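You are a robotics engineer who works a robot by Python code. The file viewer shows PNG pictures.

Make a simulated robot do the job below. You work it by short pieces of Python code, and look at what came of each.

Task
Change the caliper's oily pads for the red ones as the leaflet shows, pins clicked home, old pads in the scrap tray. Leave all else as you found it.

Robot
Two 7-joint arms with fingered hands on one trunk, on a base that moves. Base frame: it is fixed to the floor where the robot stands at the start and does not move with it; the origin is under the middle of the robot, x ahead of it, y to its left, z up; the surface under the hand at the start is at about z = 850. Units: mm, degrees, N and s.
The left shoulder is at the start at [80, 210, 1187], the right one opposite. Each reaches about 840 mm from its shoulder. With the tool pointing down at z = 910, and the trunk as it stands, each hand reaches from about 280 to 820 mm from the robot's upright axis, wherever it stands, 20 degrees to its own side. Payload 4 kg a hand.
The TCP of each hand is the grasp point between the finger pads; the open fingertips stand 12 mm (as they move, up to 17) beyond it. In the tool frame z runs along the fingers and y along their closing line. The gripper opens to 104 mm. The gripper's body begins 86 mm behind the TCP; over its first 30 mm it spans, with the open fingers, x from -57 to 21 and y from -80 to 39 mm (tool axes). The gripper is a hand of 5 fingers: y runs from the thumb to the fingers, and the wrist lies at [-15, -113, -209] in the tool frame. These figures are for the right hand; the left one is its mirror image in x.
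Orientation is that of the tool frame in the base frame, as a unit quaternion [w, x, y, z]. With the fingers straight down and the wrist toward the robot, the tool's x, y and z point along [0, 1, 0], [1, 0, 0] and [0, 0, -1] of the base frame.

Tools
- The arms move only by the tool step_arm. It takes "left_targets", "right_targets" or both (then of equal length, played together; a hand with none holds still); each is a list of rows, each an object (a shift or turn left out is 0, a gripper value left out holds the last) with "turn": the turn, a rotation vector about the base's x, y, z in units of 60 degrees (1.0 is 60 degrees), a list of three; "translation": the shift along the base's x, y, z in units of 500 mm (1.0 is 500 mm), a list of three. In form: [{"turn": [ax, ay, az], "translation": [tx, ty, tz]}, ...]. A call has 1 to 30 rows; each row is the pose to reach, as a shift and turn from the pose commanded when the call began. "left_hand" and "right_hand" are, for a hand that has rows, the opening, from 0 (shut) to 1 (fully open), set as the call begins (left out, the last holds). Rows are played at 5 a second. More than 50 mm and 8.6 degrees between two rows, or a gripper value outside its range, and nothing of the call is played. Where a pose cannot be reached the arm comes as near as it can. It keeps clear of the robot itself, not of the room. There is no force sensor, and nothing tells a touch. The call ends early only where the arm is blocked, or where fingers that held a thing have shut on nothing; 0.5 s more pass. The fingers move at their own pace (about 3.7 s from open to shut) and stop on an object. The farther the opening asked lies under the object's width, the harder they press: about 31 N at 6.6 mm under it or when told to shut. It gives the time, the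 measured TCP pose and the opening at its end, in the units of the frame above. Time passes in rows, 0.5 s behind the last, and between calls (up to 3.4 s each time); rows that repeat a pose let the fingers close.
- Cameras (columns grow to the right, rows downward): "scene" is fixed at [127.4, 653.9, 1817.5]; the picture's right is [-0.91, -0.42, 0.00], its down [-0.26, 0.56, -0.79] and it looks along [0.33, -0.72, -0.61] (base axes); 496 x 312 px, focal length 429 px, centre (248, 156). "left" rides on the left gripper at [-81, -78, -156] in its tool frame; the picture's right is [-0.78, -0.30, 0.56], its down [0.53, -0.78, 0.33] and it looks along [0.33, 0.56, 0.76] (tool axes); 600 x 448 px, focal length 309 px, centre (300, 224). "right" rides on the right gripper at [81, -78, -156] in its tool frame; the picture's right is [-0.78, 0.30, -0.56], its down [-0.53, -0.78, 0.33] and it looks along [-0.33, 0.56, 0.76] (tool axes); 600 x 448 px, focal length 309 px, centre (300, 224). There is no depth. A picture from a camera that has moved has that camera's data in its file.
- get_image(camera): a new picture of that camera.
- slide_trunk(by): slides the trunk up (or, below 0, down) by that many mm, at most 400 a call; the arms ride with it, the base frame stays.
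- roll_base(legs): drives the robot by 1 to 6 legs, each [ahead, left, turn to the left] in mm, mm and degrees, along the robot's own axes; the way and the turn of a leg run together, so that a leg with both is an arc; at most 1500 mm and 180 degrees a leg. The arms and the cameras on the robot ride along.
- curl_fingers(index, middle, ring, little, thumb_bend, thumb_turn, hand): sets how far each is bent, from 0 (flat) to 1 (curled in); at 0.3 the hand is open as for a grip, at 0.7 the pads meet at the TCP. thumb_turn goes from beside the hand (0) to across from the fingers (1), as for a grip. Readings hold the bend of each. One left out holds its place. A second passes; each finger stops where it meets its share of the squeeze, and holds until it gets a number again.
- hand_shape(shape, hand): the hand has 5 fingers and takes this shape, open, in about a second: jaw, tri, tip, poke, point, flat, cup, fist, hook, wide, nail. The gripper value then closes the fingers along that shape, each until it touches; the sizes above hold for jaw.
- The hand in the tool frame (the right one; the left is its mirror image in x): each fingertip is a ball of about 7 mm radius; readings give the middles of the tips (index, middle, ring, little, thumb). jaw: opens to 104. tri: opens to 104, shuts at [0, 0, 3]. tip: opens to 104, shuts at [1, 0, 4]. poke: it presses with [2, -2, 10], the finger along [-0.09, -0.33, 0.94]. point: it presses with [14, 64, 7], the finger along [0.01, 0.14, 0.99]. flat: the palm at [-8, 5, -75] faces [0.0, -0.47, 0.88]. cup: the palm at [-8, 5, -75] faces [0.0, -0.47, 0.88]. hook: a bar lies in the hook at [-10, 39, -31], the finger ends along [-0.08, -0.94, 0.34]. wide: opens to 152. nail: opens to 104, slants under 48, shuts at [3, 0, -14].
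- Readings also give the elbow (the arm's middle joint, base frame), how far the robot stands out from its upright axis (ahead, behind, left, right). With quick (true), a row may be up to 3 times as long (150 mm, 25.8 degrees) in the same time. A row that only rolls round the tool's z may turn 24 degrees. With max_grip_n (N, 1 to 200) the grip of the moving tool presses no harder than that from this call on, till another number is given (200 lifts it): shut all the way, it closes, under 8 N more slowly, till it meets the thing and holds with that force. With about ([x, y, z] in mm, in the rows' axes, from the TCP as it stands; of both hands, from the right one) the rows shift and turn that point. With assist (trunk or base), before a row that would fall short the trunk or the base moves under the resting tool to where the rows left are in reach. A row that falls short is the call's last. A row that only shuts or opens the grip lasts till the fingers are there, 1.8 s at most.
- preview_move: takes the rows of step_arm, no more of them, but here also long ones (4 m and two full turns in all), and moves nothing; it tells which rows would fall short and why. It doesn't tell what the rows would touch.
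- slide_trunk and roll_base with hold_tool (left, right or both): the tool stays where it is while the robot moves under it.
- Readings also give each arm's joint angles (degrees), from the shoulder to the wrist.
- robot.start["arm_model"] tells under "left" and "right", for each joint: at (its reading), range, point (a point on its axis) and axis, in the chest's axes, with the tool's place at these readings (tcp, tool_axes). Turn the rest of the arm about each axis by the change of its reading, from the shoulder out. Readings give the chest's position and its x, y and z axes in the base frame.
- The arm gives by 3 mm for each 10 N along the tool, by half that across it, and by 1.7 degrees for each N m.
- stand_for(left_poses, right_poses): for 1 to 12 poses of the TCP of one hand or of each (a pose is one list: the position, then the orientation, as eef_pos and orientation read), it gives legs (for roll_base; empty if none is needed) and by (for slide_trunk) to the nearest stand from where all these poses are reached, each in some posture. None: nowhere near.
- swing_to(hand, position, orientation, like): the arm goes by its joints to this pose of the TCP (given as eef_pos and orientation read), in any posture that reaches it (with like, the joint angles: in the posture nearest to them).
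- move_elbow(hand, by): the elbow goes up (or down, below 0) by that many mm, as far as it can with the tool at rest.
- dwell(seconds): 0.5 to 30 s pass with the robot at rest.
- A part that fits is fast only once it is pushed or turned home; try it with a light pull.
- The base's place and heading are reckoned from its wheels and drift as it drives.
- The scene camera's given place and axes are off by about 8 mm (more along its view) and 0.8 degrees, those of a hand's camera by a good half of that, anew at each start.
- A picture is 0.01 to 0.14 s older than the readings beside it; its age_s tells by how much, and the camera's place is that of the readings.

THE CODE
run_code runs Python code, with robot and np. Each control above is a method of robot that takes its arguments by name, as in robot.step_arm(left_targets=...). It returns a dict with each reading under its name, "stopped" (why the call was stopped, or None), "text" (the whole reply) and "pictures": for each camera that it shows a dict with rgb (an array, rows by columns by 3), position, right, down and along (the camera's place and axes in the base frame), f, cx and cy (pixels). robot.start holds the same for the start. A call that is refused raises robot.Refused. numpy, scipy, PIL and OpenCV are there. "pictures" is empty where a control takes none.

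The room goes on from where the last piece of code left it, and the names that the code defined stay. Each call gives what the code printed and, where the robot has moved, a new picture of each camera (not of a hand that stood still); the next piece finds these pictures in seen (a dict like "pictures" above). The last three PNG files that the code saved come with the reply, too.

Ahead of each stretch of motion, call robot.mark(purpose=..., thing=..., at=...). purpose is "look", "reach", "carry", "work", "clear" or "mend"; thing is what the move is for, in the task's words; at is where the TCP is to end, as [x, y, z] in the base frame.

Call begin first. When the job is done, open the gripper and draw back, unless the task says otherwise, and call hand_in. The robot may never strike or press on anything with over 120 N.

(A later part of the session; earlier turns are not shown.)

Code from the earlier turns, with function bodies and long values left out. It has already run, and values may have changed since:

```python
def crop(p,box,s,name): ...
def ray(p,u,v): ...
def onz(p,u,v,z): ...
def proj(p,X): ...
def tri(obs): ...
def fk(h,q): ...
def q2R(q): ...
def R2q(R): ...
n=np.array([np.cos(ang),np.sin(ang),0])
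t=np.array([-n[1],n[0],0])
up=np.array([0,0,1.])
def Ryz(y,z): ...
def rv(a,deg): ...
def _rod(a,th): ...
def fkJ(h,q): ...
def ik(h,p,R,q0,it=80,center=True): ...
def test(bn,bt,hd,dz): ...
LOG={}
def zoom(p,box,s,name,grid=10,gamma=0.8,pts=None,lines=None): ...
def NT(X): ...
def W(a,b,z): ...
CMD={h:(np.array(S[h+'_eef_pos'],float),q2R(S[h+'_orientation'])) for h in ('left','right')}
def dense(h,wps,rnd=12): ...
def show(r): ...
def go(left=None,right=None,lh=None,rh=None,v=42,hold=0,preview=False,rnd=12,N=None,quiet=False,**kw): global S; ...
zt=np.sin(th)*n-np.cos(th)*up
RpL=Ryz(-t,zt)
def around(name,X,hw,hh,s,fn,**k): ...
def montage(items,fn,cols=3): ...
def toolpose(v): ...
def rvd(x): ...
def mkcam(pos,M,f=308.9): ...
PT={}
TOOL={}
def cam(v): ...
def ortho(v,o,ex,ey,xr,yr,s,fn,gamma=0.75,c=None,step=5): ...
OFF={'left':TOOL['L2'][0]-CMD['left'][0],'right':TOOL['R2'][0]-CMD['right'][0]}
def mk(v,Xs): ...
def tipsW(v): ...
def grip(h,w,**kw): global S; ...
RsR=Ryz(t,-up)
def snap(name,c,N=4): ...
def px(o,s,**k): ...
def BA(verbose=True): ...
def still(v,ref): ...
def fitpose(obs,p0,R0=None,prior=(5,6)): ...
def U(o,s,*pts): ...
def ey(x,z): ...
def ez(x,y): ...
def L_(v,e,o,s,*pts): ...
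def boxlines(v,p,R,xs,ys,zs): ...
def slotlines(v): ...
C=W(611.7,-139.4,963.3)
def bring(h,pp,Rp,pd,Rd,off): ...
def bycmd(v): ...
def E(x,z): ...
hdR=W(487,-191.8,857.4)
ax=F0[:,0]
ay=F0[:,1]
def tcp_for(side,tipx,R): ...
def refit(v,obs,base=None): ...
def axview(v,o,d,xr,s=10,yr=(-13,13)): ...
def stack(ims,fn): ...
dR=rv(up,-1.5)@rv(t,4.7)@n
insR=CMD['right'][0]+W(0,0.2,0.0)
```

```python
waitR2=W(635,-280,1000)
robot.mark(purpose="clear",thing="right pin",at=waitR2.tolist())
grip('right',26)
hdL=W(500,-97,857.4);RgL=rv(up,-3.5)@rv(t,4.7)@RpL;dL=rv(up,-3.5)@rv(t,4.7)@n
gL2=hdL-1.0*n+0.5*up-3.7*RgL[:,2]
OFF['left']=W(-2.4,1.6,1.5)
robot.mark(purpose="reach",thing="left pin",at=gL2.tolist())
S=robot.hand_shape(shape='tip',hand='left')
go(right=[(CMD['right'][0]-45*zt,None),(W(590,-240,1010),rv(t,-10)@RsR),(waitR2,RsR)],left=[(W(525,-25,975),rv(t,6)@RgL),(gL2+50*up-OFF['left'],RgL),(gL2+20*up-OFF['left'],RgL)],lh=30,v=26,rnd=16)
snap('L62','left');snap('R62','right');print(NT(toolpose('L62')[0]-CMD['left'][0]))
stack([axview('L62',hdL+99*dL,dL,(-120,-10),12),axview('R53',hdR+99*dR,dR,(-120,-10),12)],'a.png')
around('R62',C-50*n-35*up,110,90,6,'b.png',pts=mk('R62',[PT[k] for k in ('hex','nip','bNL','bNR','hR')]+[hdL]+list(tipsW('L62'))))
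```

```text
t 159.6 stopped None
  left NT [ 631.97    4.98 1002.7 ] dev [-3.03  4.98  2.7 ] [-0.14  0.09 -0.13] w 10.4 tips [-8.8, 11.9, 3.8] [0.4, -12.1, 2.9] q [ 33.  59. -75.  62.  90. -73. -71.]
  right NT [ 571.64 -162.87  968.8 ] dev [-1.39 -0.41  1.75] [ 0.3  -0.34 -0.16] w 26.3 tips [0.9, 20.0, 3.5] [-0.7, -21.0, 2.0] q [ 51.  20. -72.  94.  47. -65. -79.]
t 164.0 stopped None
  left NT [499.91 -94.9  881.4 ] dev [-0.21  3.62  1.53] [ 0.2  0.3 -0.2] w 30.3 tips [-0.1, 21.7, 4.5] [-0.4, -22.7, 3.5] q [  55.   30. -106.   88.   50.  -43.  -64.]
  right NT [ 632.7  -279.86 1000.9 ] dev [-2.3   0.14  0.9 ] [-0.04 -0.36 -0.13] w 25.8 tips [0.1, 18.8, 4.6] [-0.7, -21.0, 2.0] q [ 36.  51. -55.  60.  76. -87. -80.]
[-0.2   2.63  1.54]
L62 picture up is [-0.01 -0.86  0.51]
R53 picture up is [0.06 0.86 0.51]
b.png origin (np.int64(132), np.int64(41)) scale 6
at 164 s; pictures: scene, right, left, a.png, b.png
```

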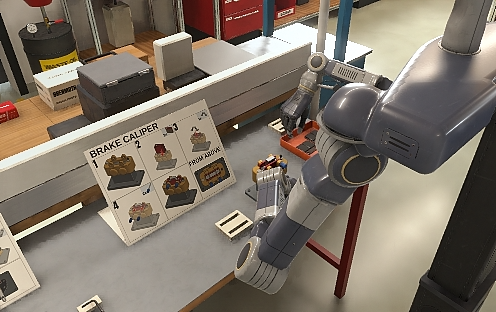

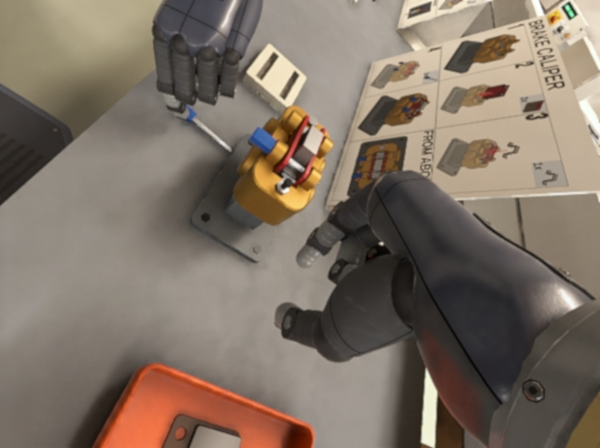

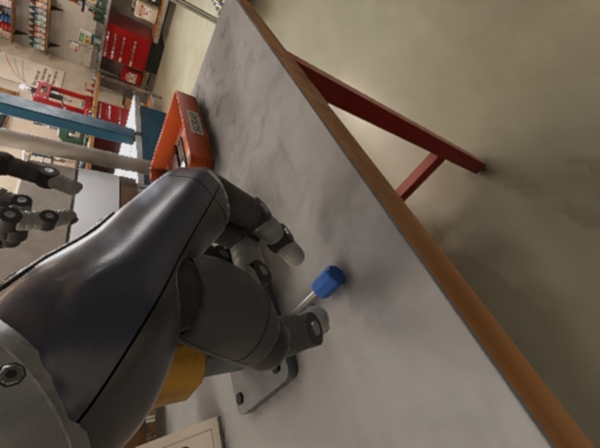

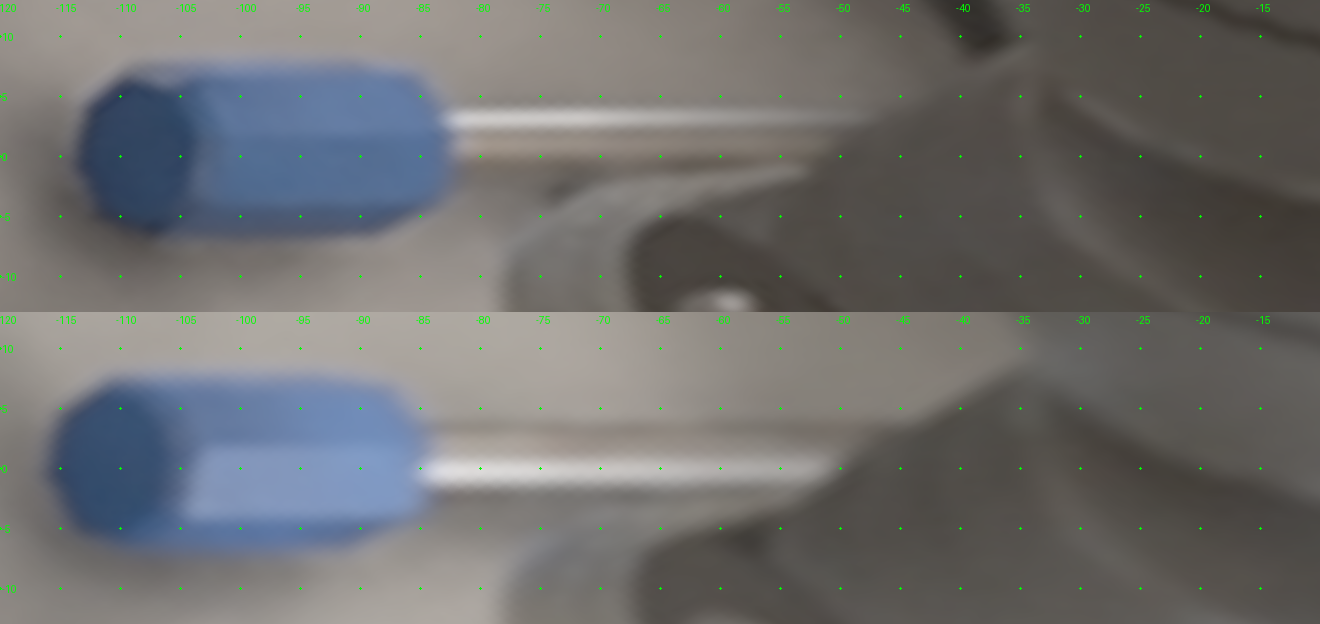

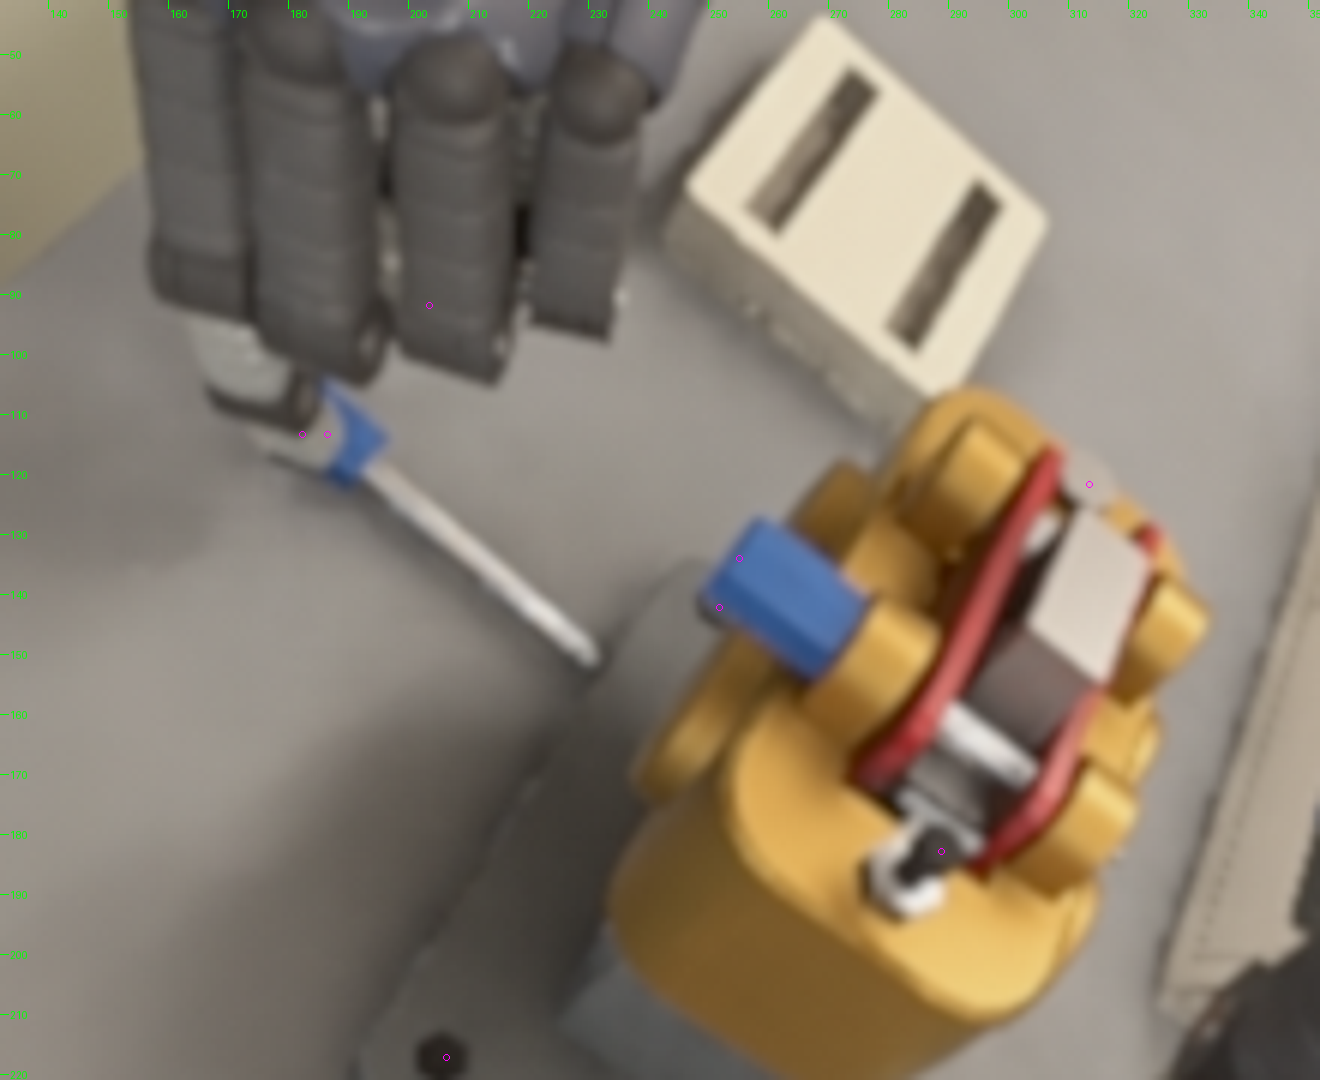

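```python
OFF['left']=W(-0.9,3.0,1.5)
go(left=[(gL2-OFF['left'],None)],lh=20,v=6)
snap('L63','left');snap('R63','right');print(NT(toolpose('L63')[0]-CMD['left'][0]))
grip('left',0,max_grip_n=14)
snap('L64','left');snap('R64','right')
robot.mark(purpose="carry",thing="left pin",at=(C+23*t-37*n+3*up).tolist())
r=go(left=[(CMD['left'][0]+14*up-2*n,None)],v=6)
snap('L65','left');snap('R65','right')
montage([('L63',(302,287),32,7),('L64',(302,287),32,7),('L65',(302,287),32,7),('R63',(205,125),32,7),('R64',(205,125),32,7),('R65',(205,125),32,7)],'a.png',3)
```

```text
t 165.4 stopped None
  left NT [497.59 -96.34 863.1 ] dev [-1.03  3.58  3.23] [ 0.08  0.3  -0.19] w 18.7 tips [-0.2, 19.4, 5.1] [-0.7, -19.1, 4.1] q [  55.   29. -107.   84.   51.  -40.  -66.]
  right NT [ 632.79 -279.82 1000.6 ] dev [-2.21  0.18  0.6 ] [-0.07 -0.25 -0.24] w 25.8 tips [0.1, 18.8, 4.6] [-0.7, -21.0, 2.0] q [ 36.  51. -55.  60.  76. -87. -80.]
[-1.06  3.23  3.1 ]
t 166.7 stopped None
  left NT [497.65 -97.51 864.  ] dev [-0.96  2.41  4.13] [-0.36 -0.01 -0.04] w 6.4 tips [-4.8, 10.9, 5.2] [1.0, -10.5, 2.8] q [  55.   29. -106.   84.   51.  -40.  -66.]
  right NT [ 632.55 -280.03 1000.9 ] dev [-2.45 -0.03  0.9 ] [-0.02 -0.47 -0.24] w 25.8 tips [0.1, 18.8, 4.6] [-0.7, -21.0, 2.0] q [ 36.  51. -55.  60.  76. -87. -80.]
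t 167.8 stopped None
  left NT [496.18 -96.62 875.9 ] dev [-0.44  3.3   2.03] [-0.01  0.15 -0.23] w 7.6 tips [-1.4, 12.5, 3.5] [-3.5, -12.4, 2.6] q [  56.   29. -107.   87.   50.  -42.  -64.]
  right NT [ 633.16 -279.67 1000.9 ] dev [-1.84  0.33  0.9 ] [-0.07 -0.25 -0.13] w 25.8 tips [0.1, 18.8, 4.6] [-0.7, -21.0, 2.0] q [ 36.  51. -55.  60.  76. -87. -80.]
at 168 s; pictures: scene, left, a.png
```

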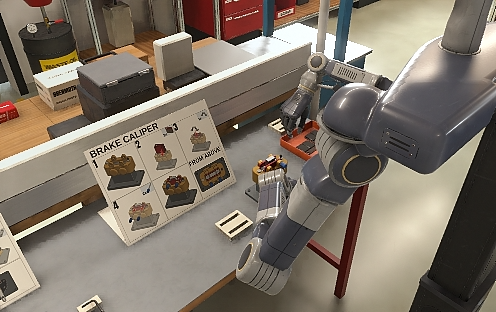

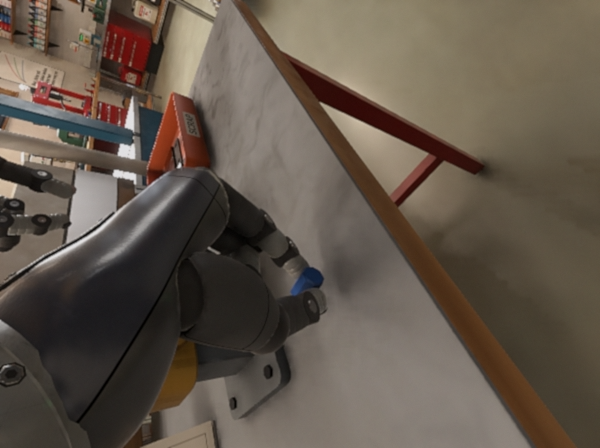

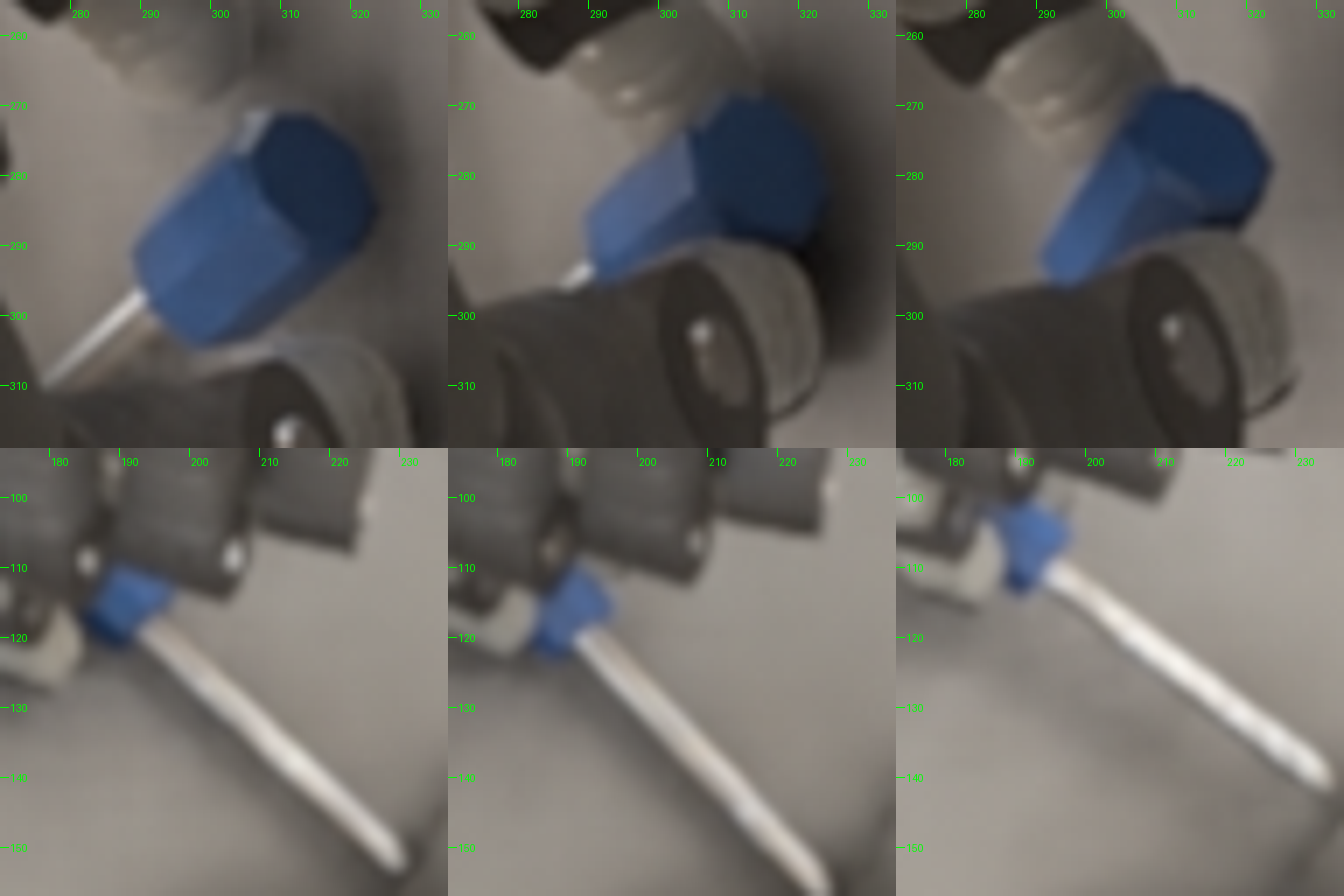

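```python
snap('L66','left',8);snap('R66','right',8)
refit('R62',px((132,41),6,hex=(1088,481),nip=(934,850),bNR=(444,1056)));still('R66','R62');bycmd('L66')
o66=hdL+99*dL+14*up-2*n
stack([axview('L66',o66,dL,(-120,-20),14,(-15,15)),axview('R66',o66,dL,(-120,-20),14,(-15,15)),axview('R62',hdL+99*dL,dL,(-120,-20),14,(-15,15))],'a.png')
```

```text
R62 shift [0.76 0.1  0.23] [-0.03  0.02  0.01] res [-0.3  0.2  0.5 -0.1 -0.2  0. ] off [-1.04  0.15  1.01]
L66 picture up is [-0.   -0.82  0.57]
R66 picture up is [0.1  0.75 0.66]
R62 picture up is [0.1  0.76 0.64]
at 168 s; pictures: a.png
```

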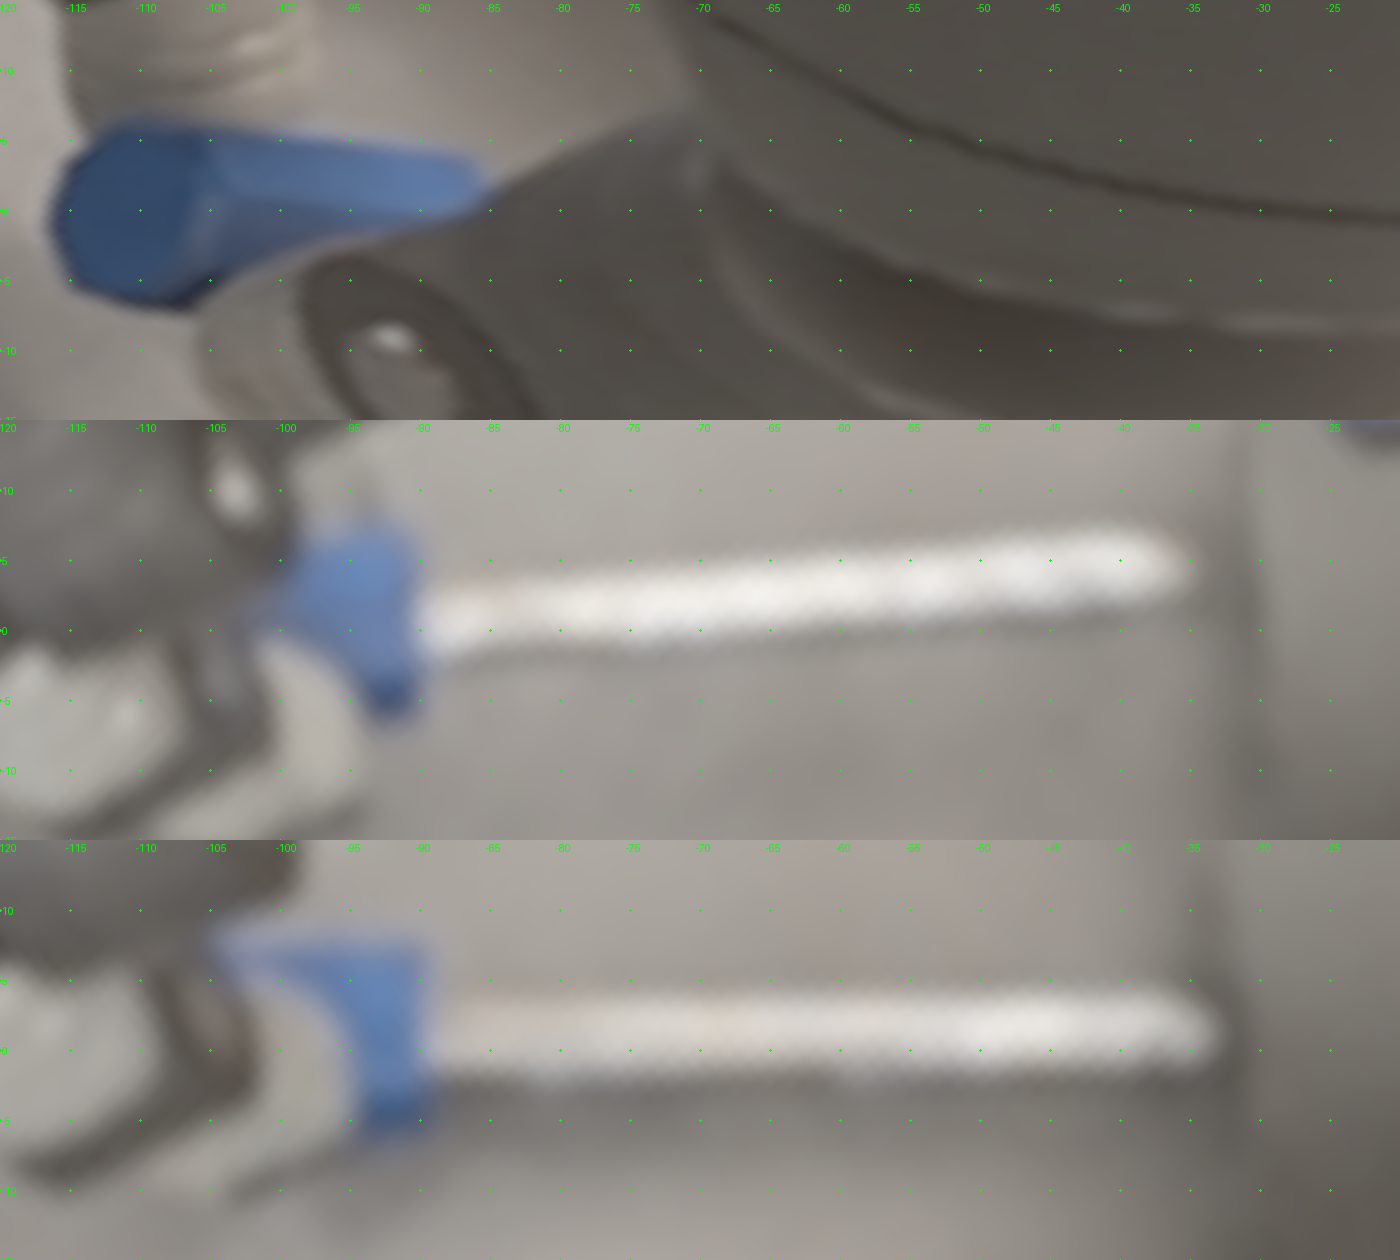

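```python
RiL=rv(up,-6.8)@rv(t,-0.6)@RpL
OFF['left']=W(-1.3,3.0,2.0)
q=tcp_for(1,-32.5,RiL)-OFF['left']-0.3*t
go(left=[(q-16*ax-8*up,RiL),(q,RiL)],v=22,rnd=10)
snap('L67','left',8);snap('R67','right',8);print(NT(toolpose('L67')[0]-CMD['left'][0]))
axis=[C+23*ay+a*ax for a in (-25,-33,-33-56,-33-75.5)]
around('L67',C-25*n-40*up,110,100,6,'a.png',pts=mk('L67',[PT[k] for k in ('bNL','bNR','bFL','hex')]+axis))
zoom(LOG['R67'],(180,40,340,260),6,'b.png',pts=proj(cam('R62'),np.array([PT[k] for k in ('bNR','bFR','hex','nip')]+axis)))
```

```text
t 169.5 stopped None
  left NT [ 509.77 -115.26  967.8 ] dev [-2.35  3.38  2.66] [-0.1   0.1   0.12] w 7.5 tips [-1.4, 12.5, 3.5] [-1.8, -11.5, 3.3] q [ 49.  33. -98. 100.  46. -52. -57.]
  right NT [ 633.16 -279.67 1001.  ] dev [-1.84  0.33  1.  ] [ 0.07 -0.34 -0.24] w 25.8 tips [0.1, 18.8, 4.6] [-0.7, -21.0, 2.0] q [ 36.  51. -55.  60.  76. -87. -80.]
[-1.9   2.5   2.68]
a.png origin (np.int64(188), np.int64(212)) scale 6
at 169 s; pictures: scene, left, a.png, b.png
```

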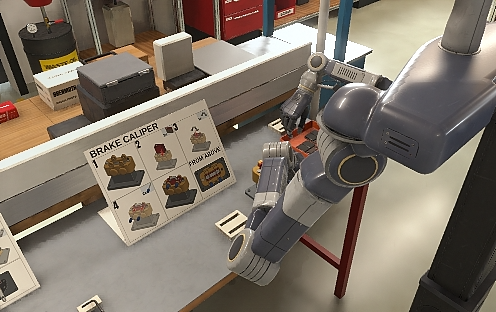

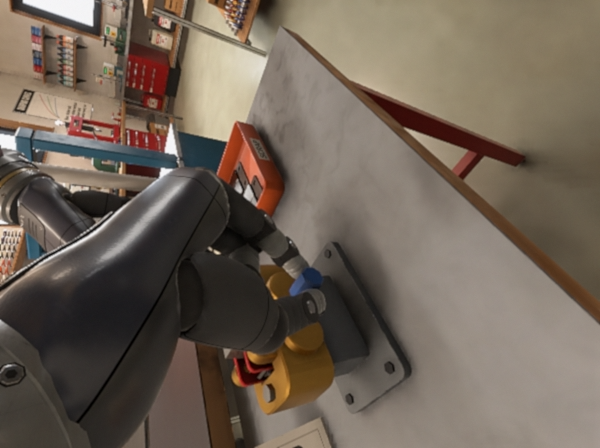

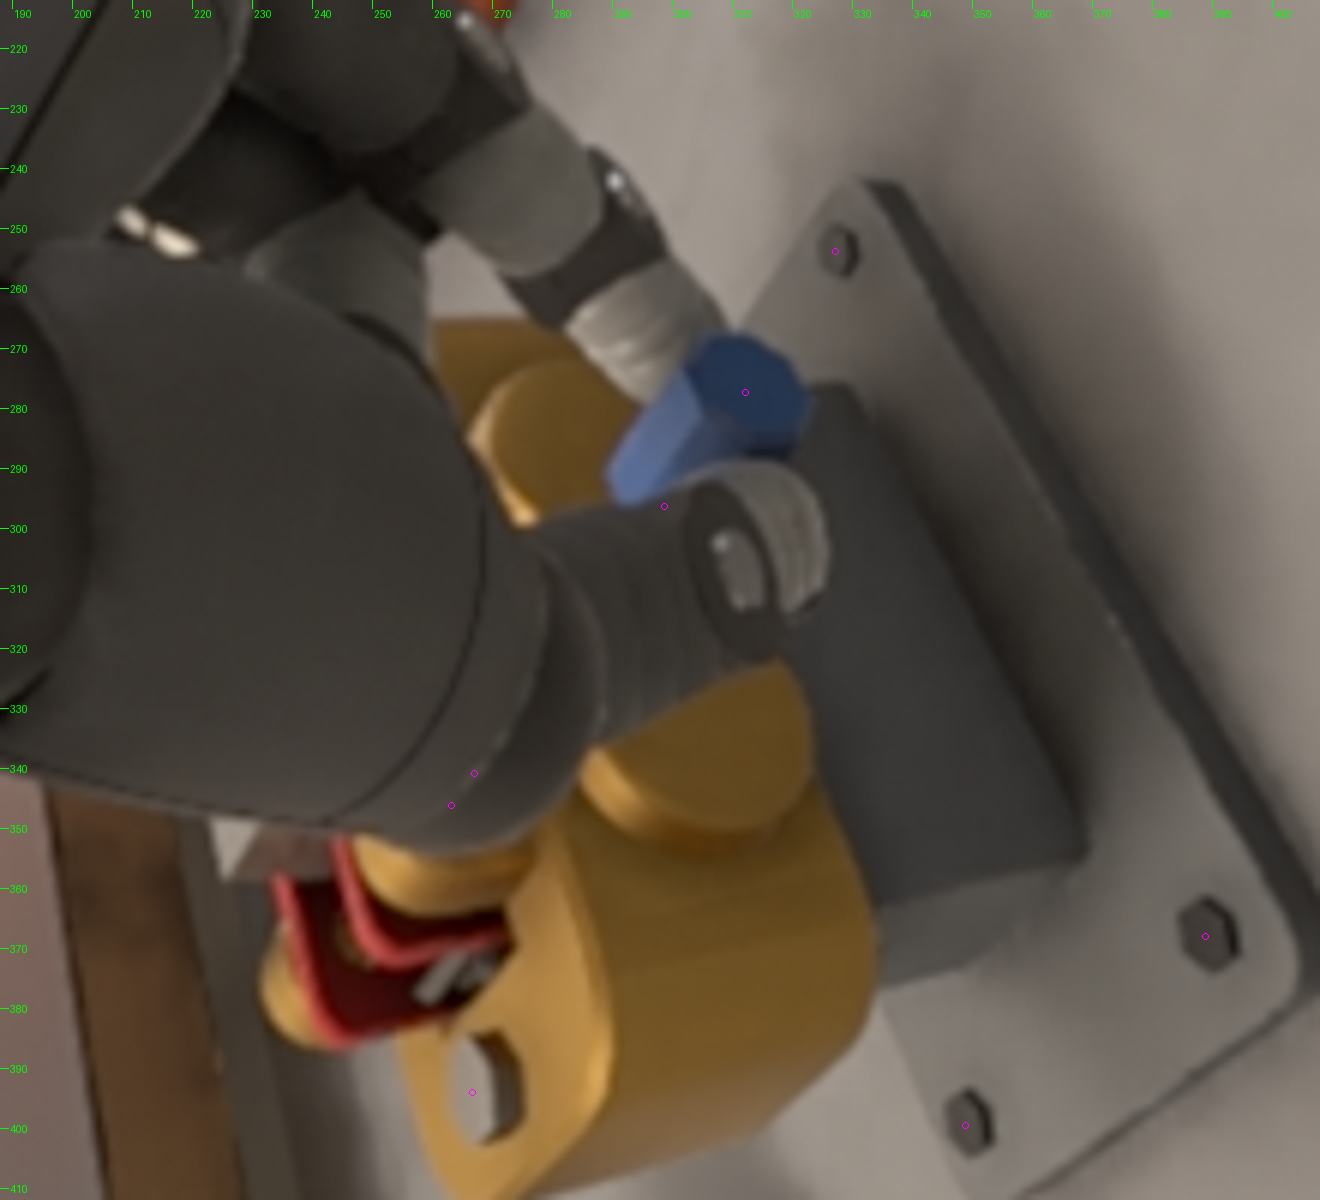

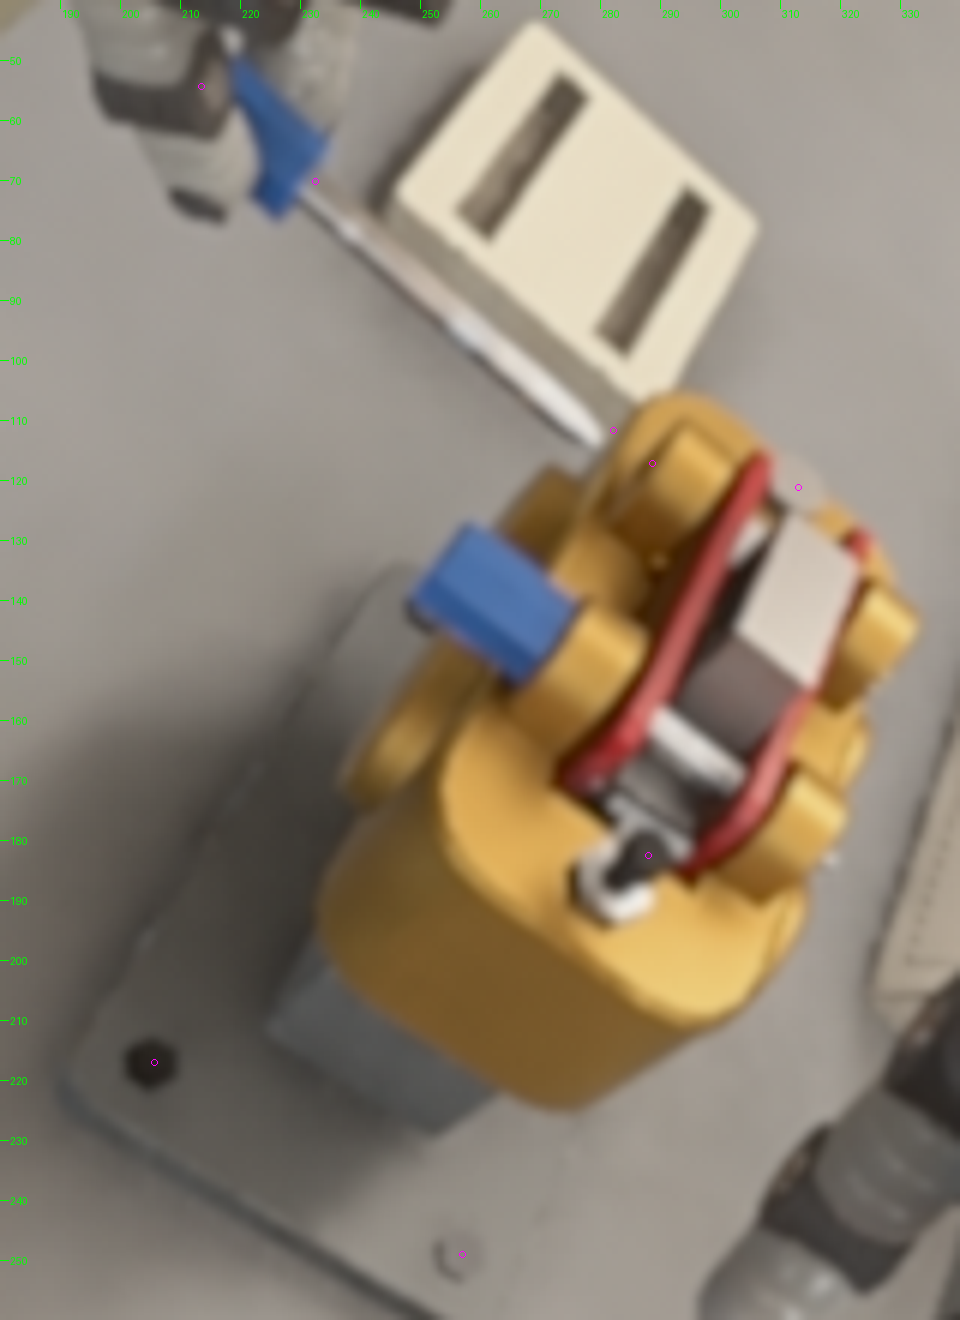

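```python
refit('L67',px((188,212),6,bNR=(834,251),bNL=(1204,935),bFL=(964,1125),hex=(469,1089)))
refit('R67',px((180,40),6,hex=(797,484),nip=(644,855),bNR=(153,1061),bFR=(460,1252)),'R62')
stack([axview('L67',C+23*ay,ax,(-120,-10),13),axview('R67',C+23*ay,ax,(-120,-10),13),axview('R67',C-23*ay,ax,(-70,40),13)],'a.png')
```

```text
L67 shift [ 0.13  0.29 -0.28] [-0.02  0.02 -0.  ] res [ 0.1 -0.1 -0.1 -0.1 -0.  -0.1  0.1  0.2] off [-1.77  2.79  2.4 ]
R67 shift [0.53 0.11 0.01] [-0.03  0.02 -0.01] res [-0.2  0.3  0.3 -0.3 -0.1 -0.1  0.   0.2] off [-0.5   0.27  1.02]
L67 picture up is [-0.01 -0.77  0.64]
R67 picture up is [0.01 0.63 0.78]
R67 picture up is [0.01 0.71 0.71]
at 169 s; pictures: a.png
```

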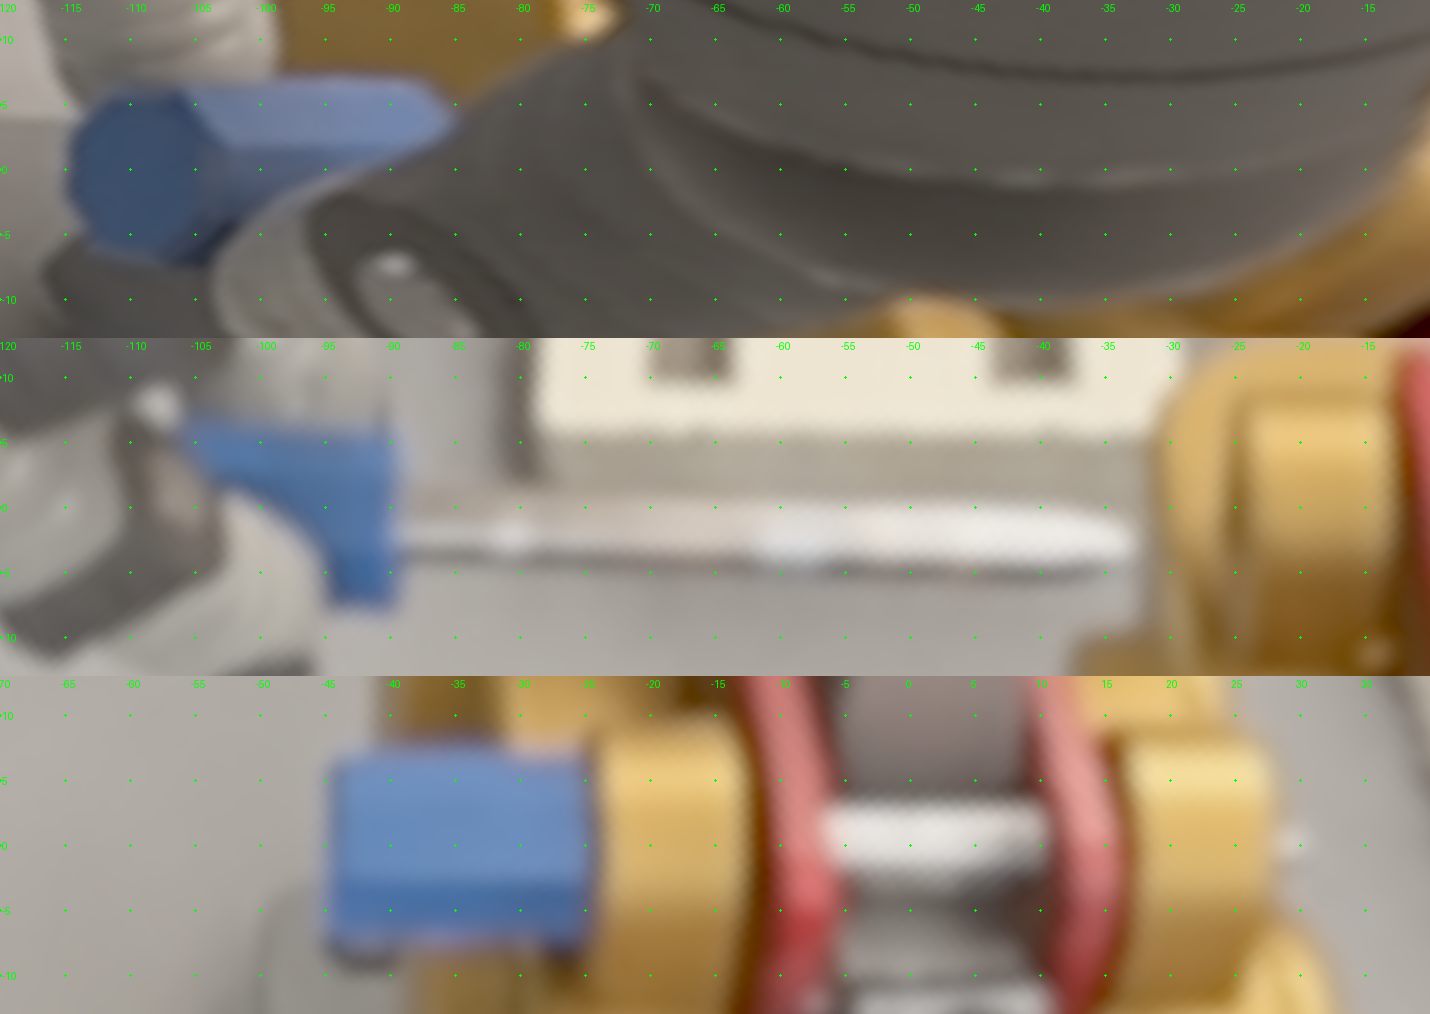

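```python
insL=CMD['left'][0]+W(0,0.2,0.4);RiL=rv(up,2.7)@CMD['left'][1]   # tip at -33
robot.mark(purpose="work",thing="left pin",at=(insL+64*ax).tolist())
go(left=[(insL+3*ax,RiL),(insL+22*ax,RiL)],v=6,rnd=2)
snap('L68','left');snap('R68','right');still('R68','R67');OFF['left']=TOOL['L67'][0]-LOG['L67']['cmd'];bycmd('L68');print(NT(toolpose('L68')[0]-CMD['left'][0]))
stack([axview('L68',C+23*ay,ax,(-100,20),12),axview('R68',C+23*ay,ax,(-100,20),12,(-20,20))],'a.png')
```

```text
t 171.5 stopped None
  left NT [ 527.52 -117.31  967.6 ] dev [-6.59  1.33  2.06] [ 0.25  0.29 -0.54] w 8.0 tips [-0.4, 10.8, 4.1] [-1.2, -11.3, 2.6] q [ 45.  34. -93.  97.  46. -51. -55.]
  right NT [ 632.67 -279.55 1001.6 ] dev [-2.33  0.45  1.6 ] [ 0.07 -0.34 -0.24] w 25.8 tips [0.1, 18.8, 4.6] [-0.7, -21.0, 2.0] q [ 36.  51. -55.  60.  76. -87. -80.]
[-6.47  1.33  1.98]
L68 picture up is [-0.01 -0.79  0.61]
R68 picture up is [0.01 0.63 0.78]
at 171 s; pictures: scene, left, a.png
```

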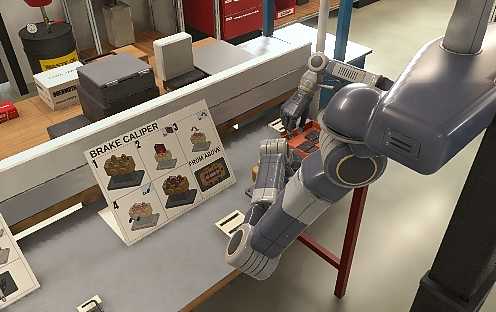

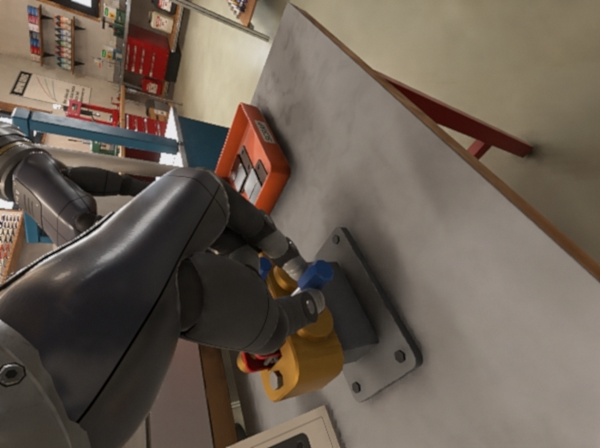

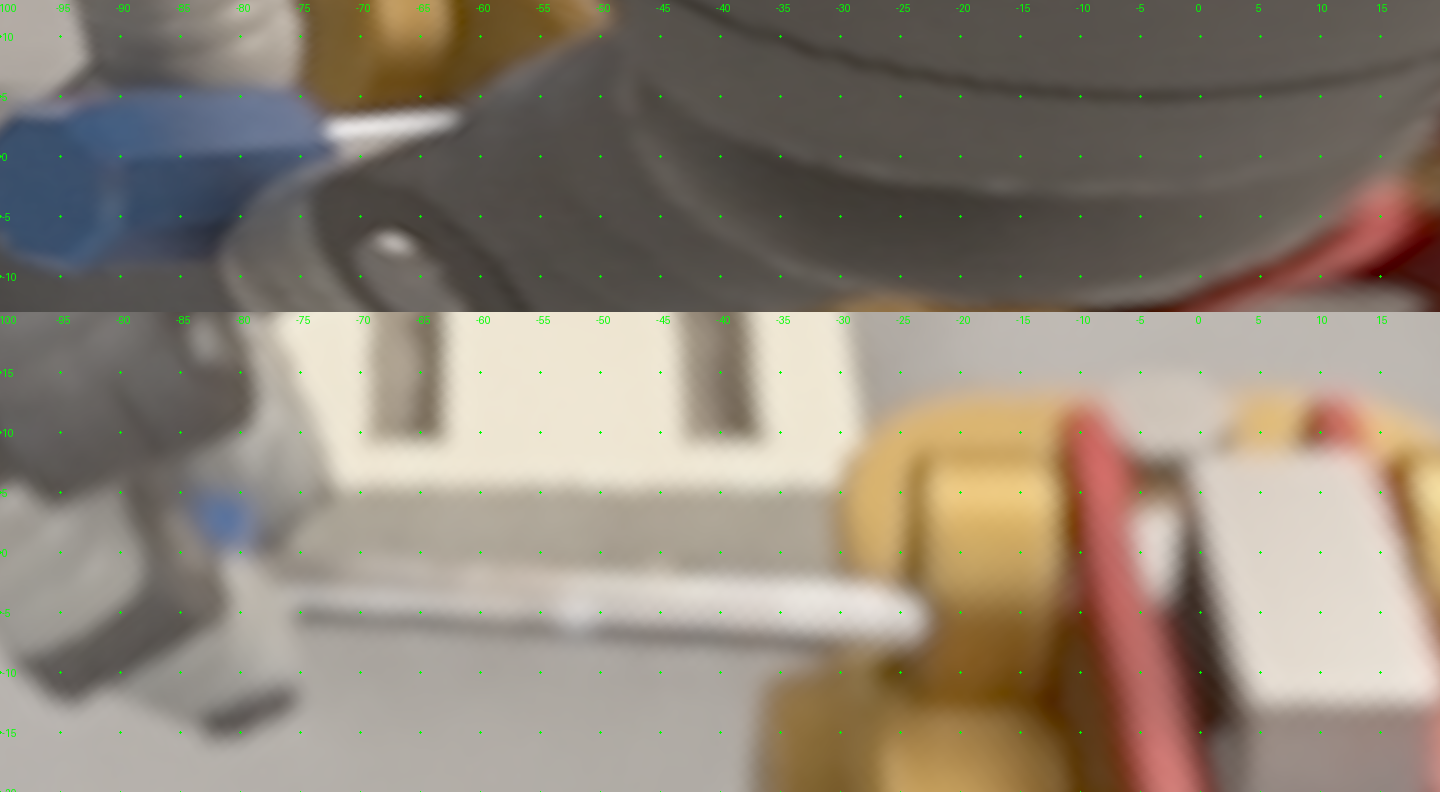

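```python
robot.mark(purpose="mend",thing="left pin",at=(CMD['left'][0]-9*ax).tolist())
go(left=[(CMD['left'][0]-9*ax,None)],v=3)
snap('L69','left');snap('R69','right');still('R69','R67');bycmd('L69');print(NT(toolpose('L69')[0]-CMD['left'][0]))
stack([axview('L69',C+23*ay,ax,(-115,5),12),axview('R69',C+23*ay,ax,(-115,5),12,(-20,20))],'a.png')
```

```text
t 172.7 stopped None
  left NT [ 522.02 -115.65  967.  ] dev [-3.1   2.91  1.46] [ 0.17 -0.09 -0.46] w 7.8 tips [-0.9, 9.8, 4.2] [-0.9, -10.7, 3.1] q [ 47.  33. -95.  98.  44. -52. -55.]
  right NT [ 633.48 -279.42 1001.8 ] dev [-1.52  0.58  1.8 ] [-0.07 -0.25 -0.24] w 25.8 tips [0.1, 18.8, 4.6] [-0.7, -21.0, 2.0] q [ 36.  51. -55.  60.  76. -87. -80.]
[-2.64  2.41  1.84]
L69 picture up is [-0.01 -0.79  0.62]
R69 picture up is [0.01 0.63 0.78]
at 173 s; pictures: scene, left, a.png
```

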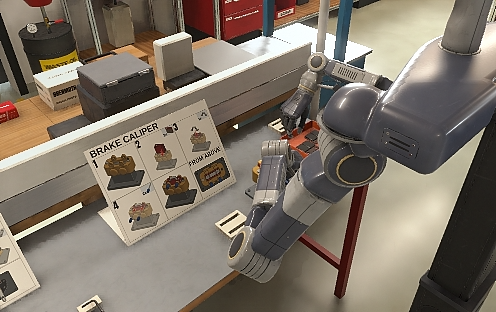

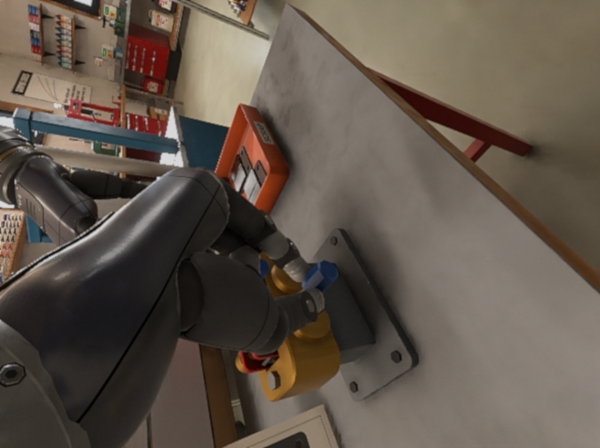

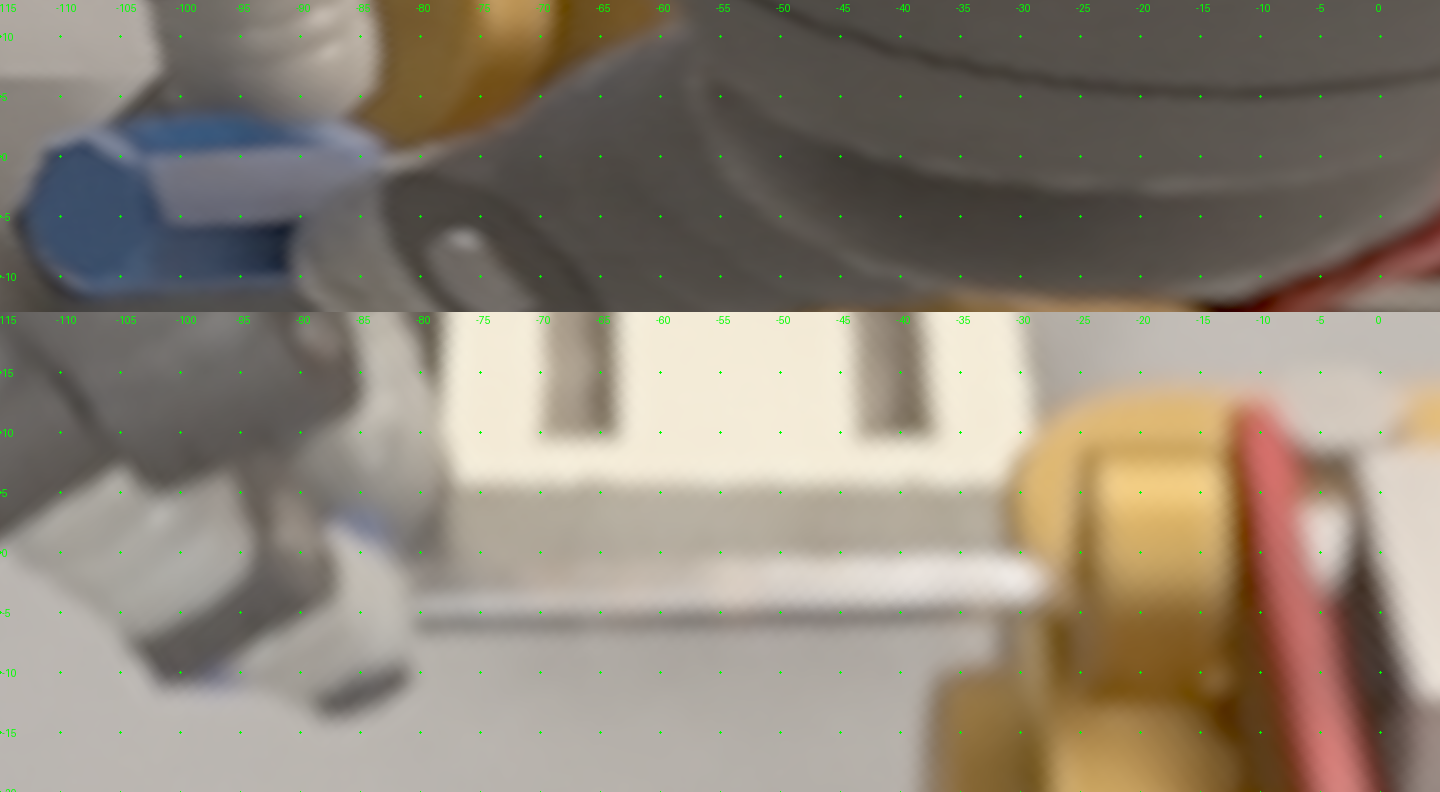

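```python
snap('L70','left',8);snap('R70','right',8);still('R70','R67');bycmd('L70')
stack([axview('L70',C+23*ay,ax,(-115,5),12,(-20,20)),axview('R70',C+23*ay,ax,(-115,5),12,(-20,20))],'a.png')
montage([('L67',(305,287),36,6),('L68',(305,287),36,6),('L70',(305,287),36,6),('R67',(230,70),36,6),('R68',(240,80),36,6),('R70',(236,76),36,6)],'b.png',3)
around('L70',C-25*n-40*up,110,100,6,'c.png',pts=mk('L70',[PT[k] for k in ('bNL','bNR','bFL','hex')]+axis))
```

```text
L70 picture up is [-0.01 -0.79  0.62]
R70 picture up is [0.01 0.63 0.78]
c.png origin (np.int64(193), np.int64(199)) scale 6
at 173 s; pictures: a.png, b.png, c.png
```

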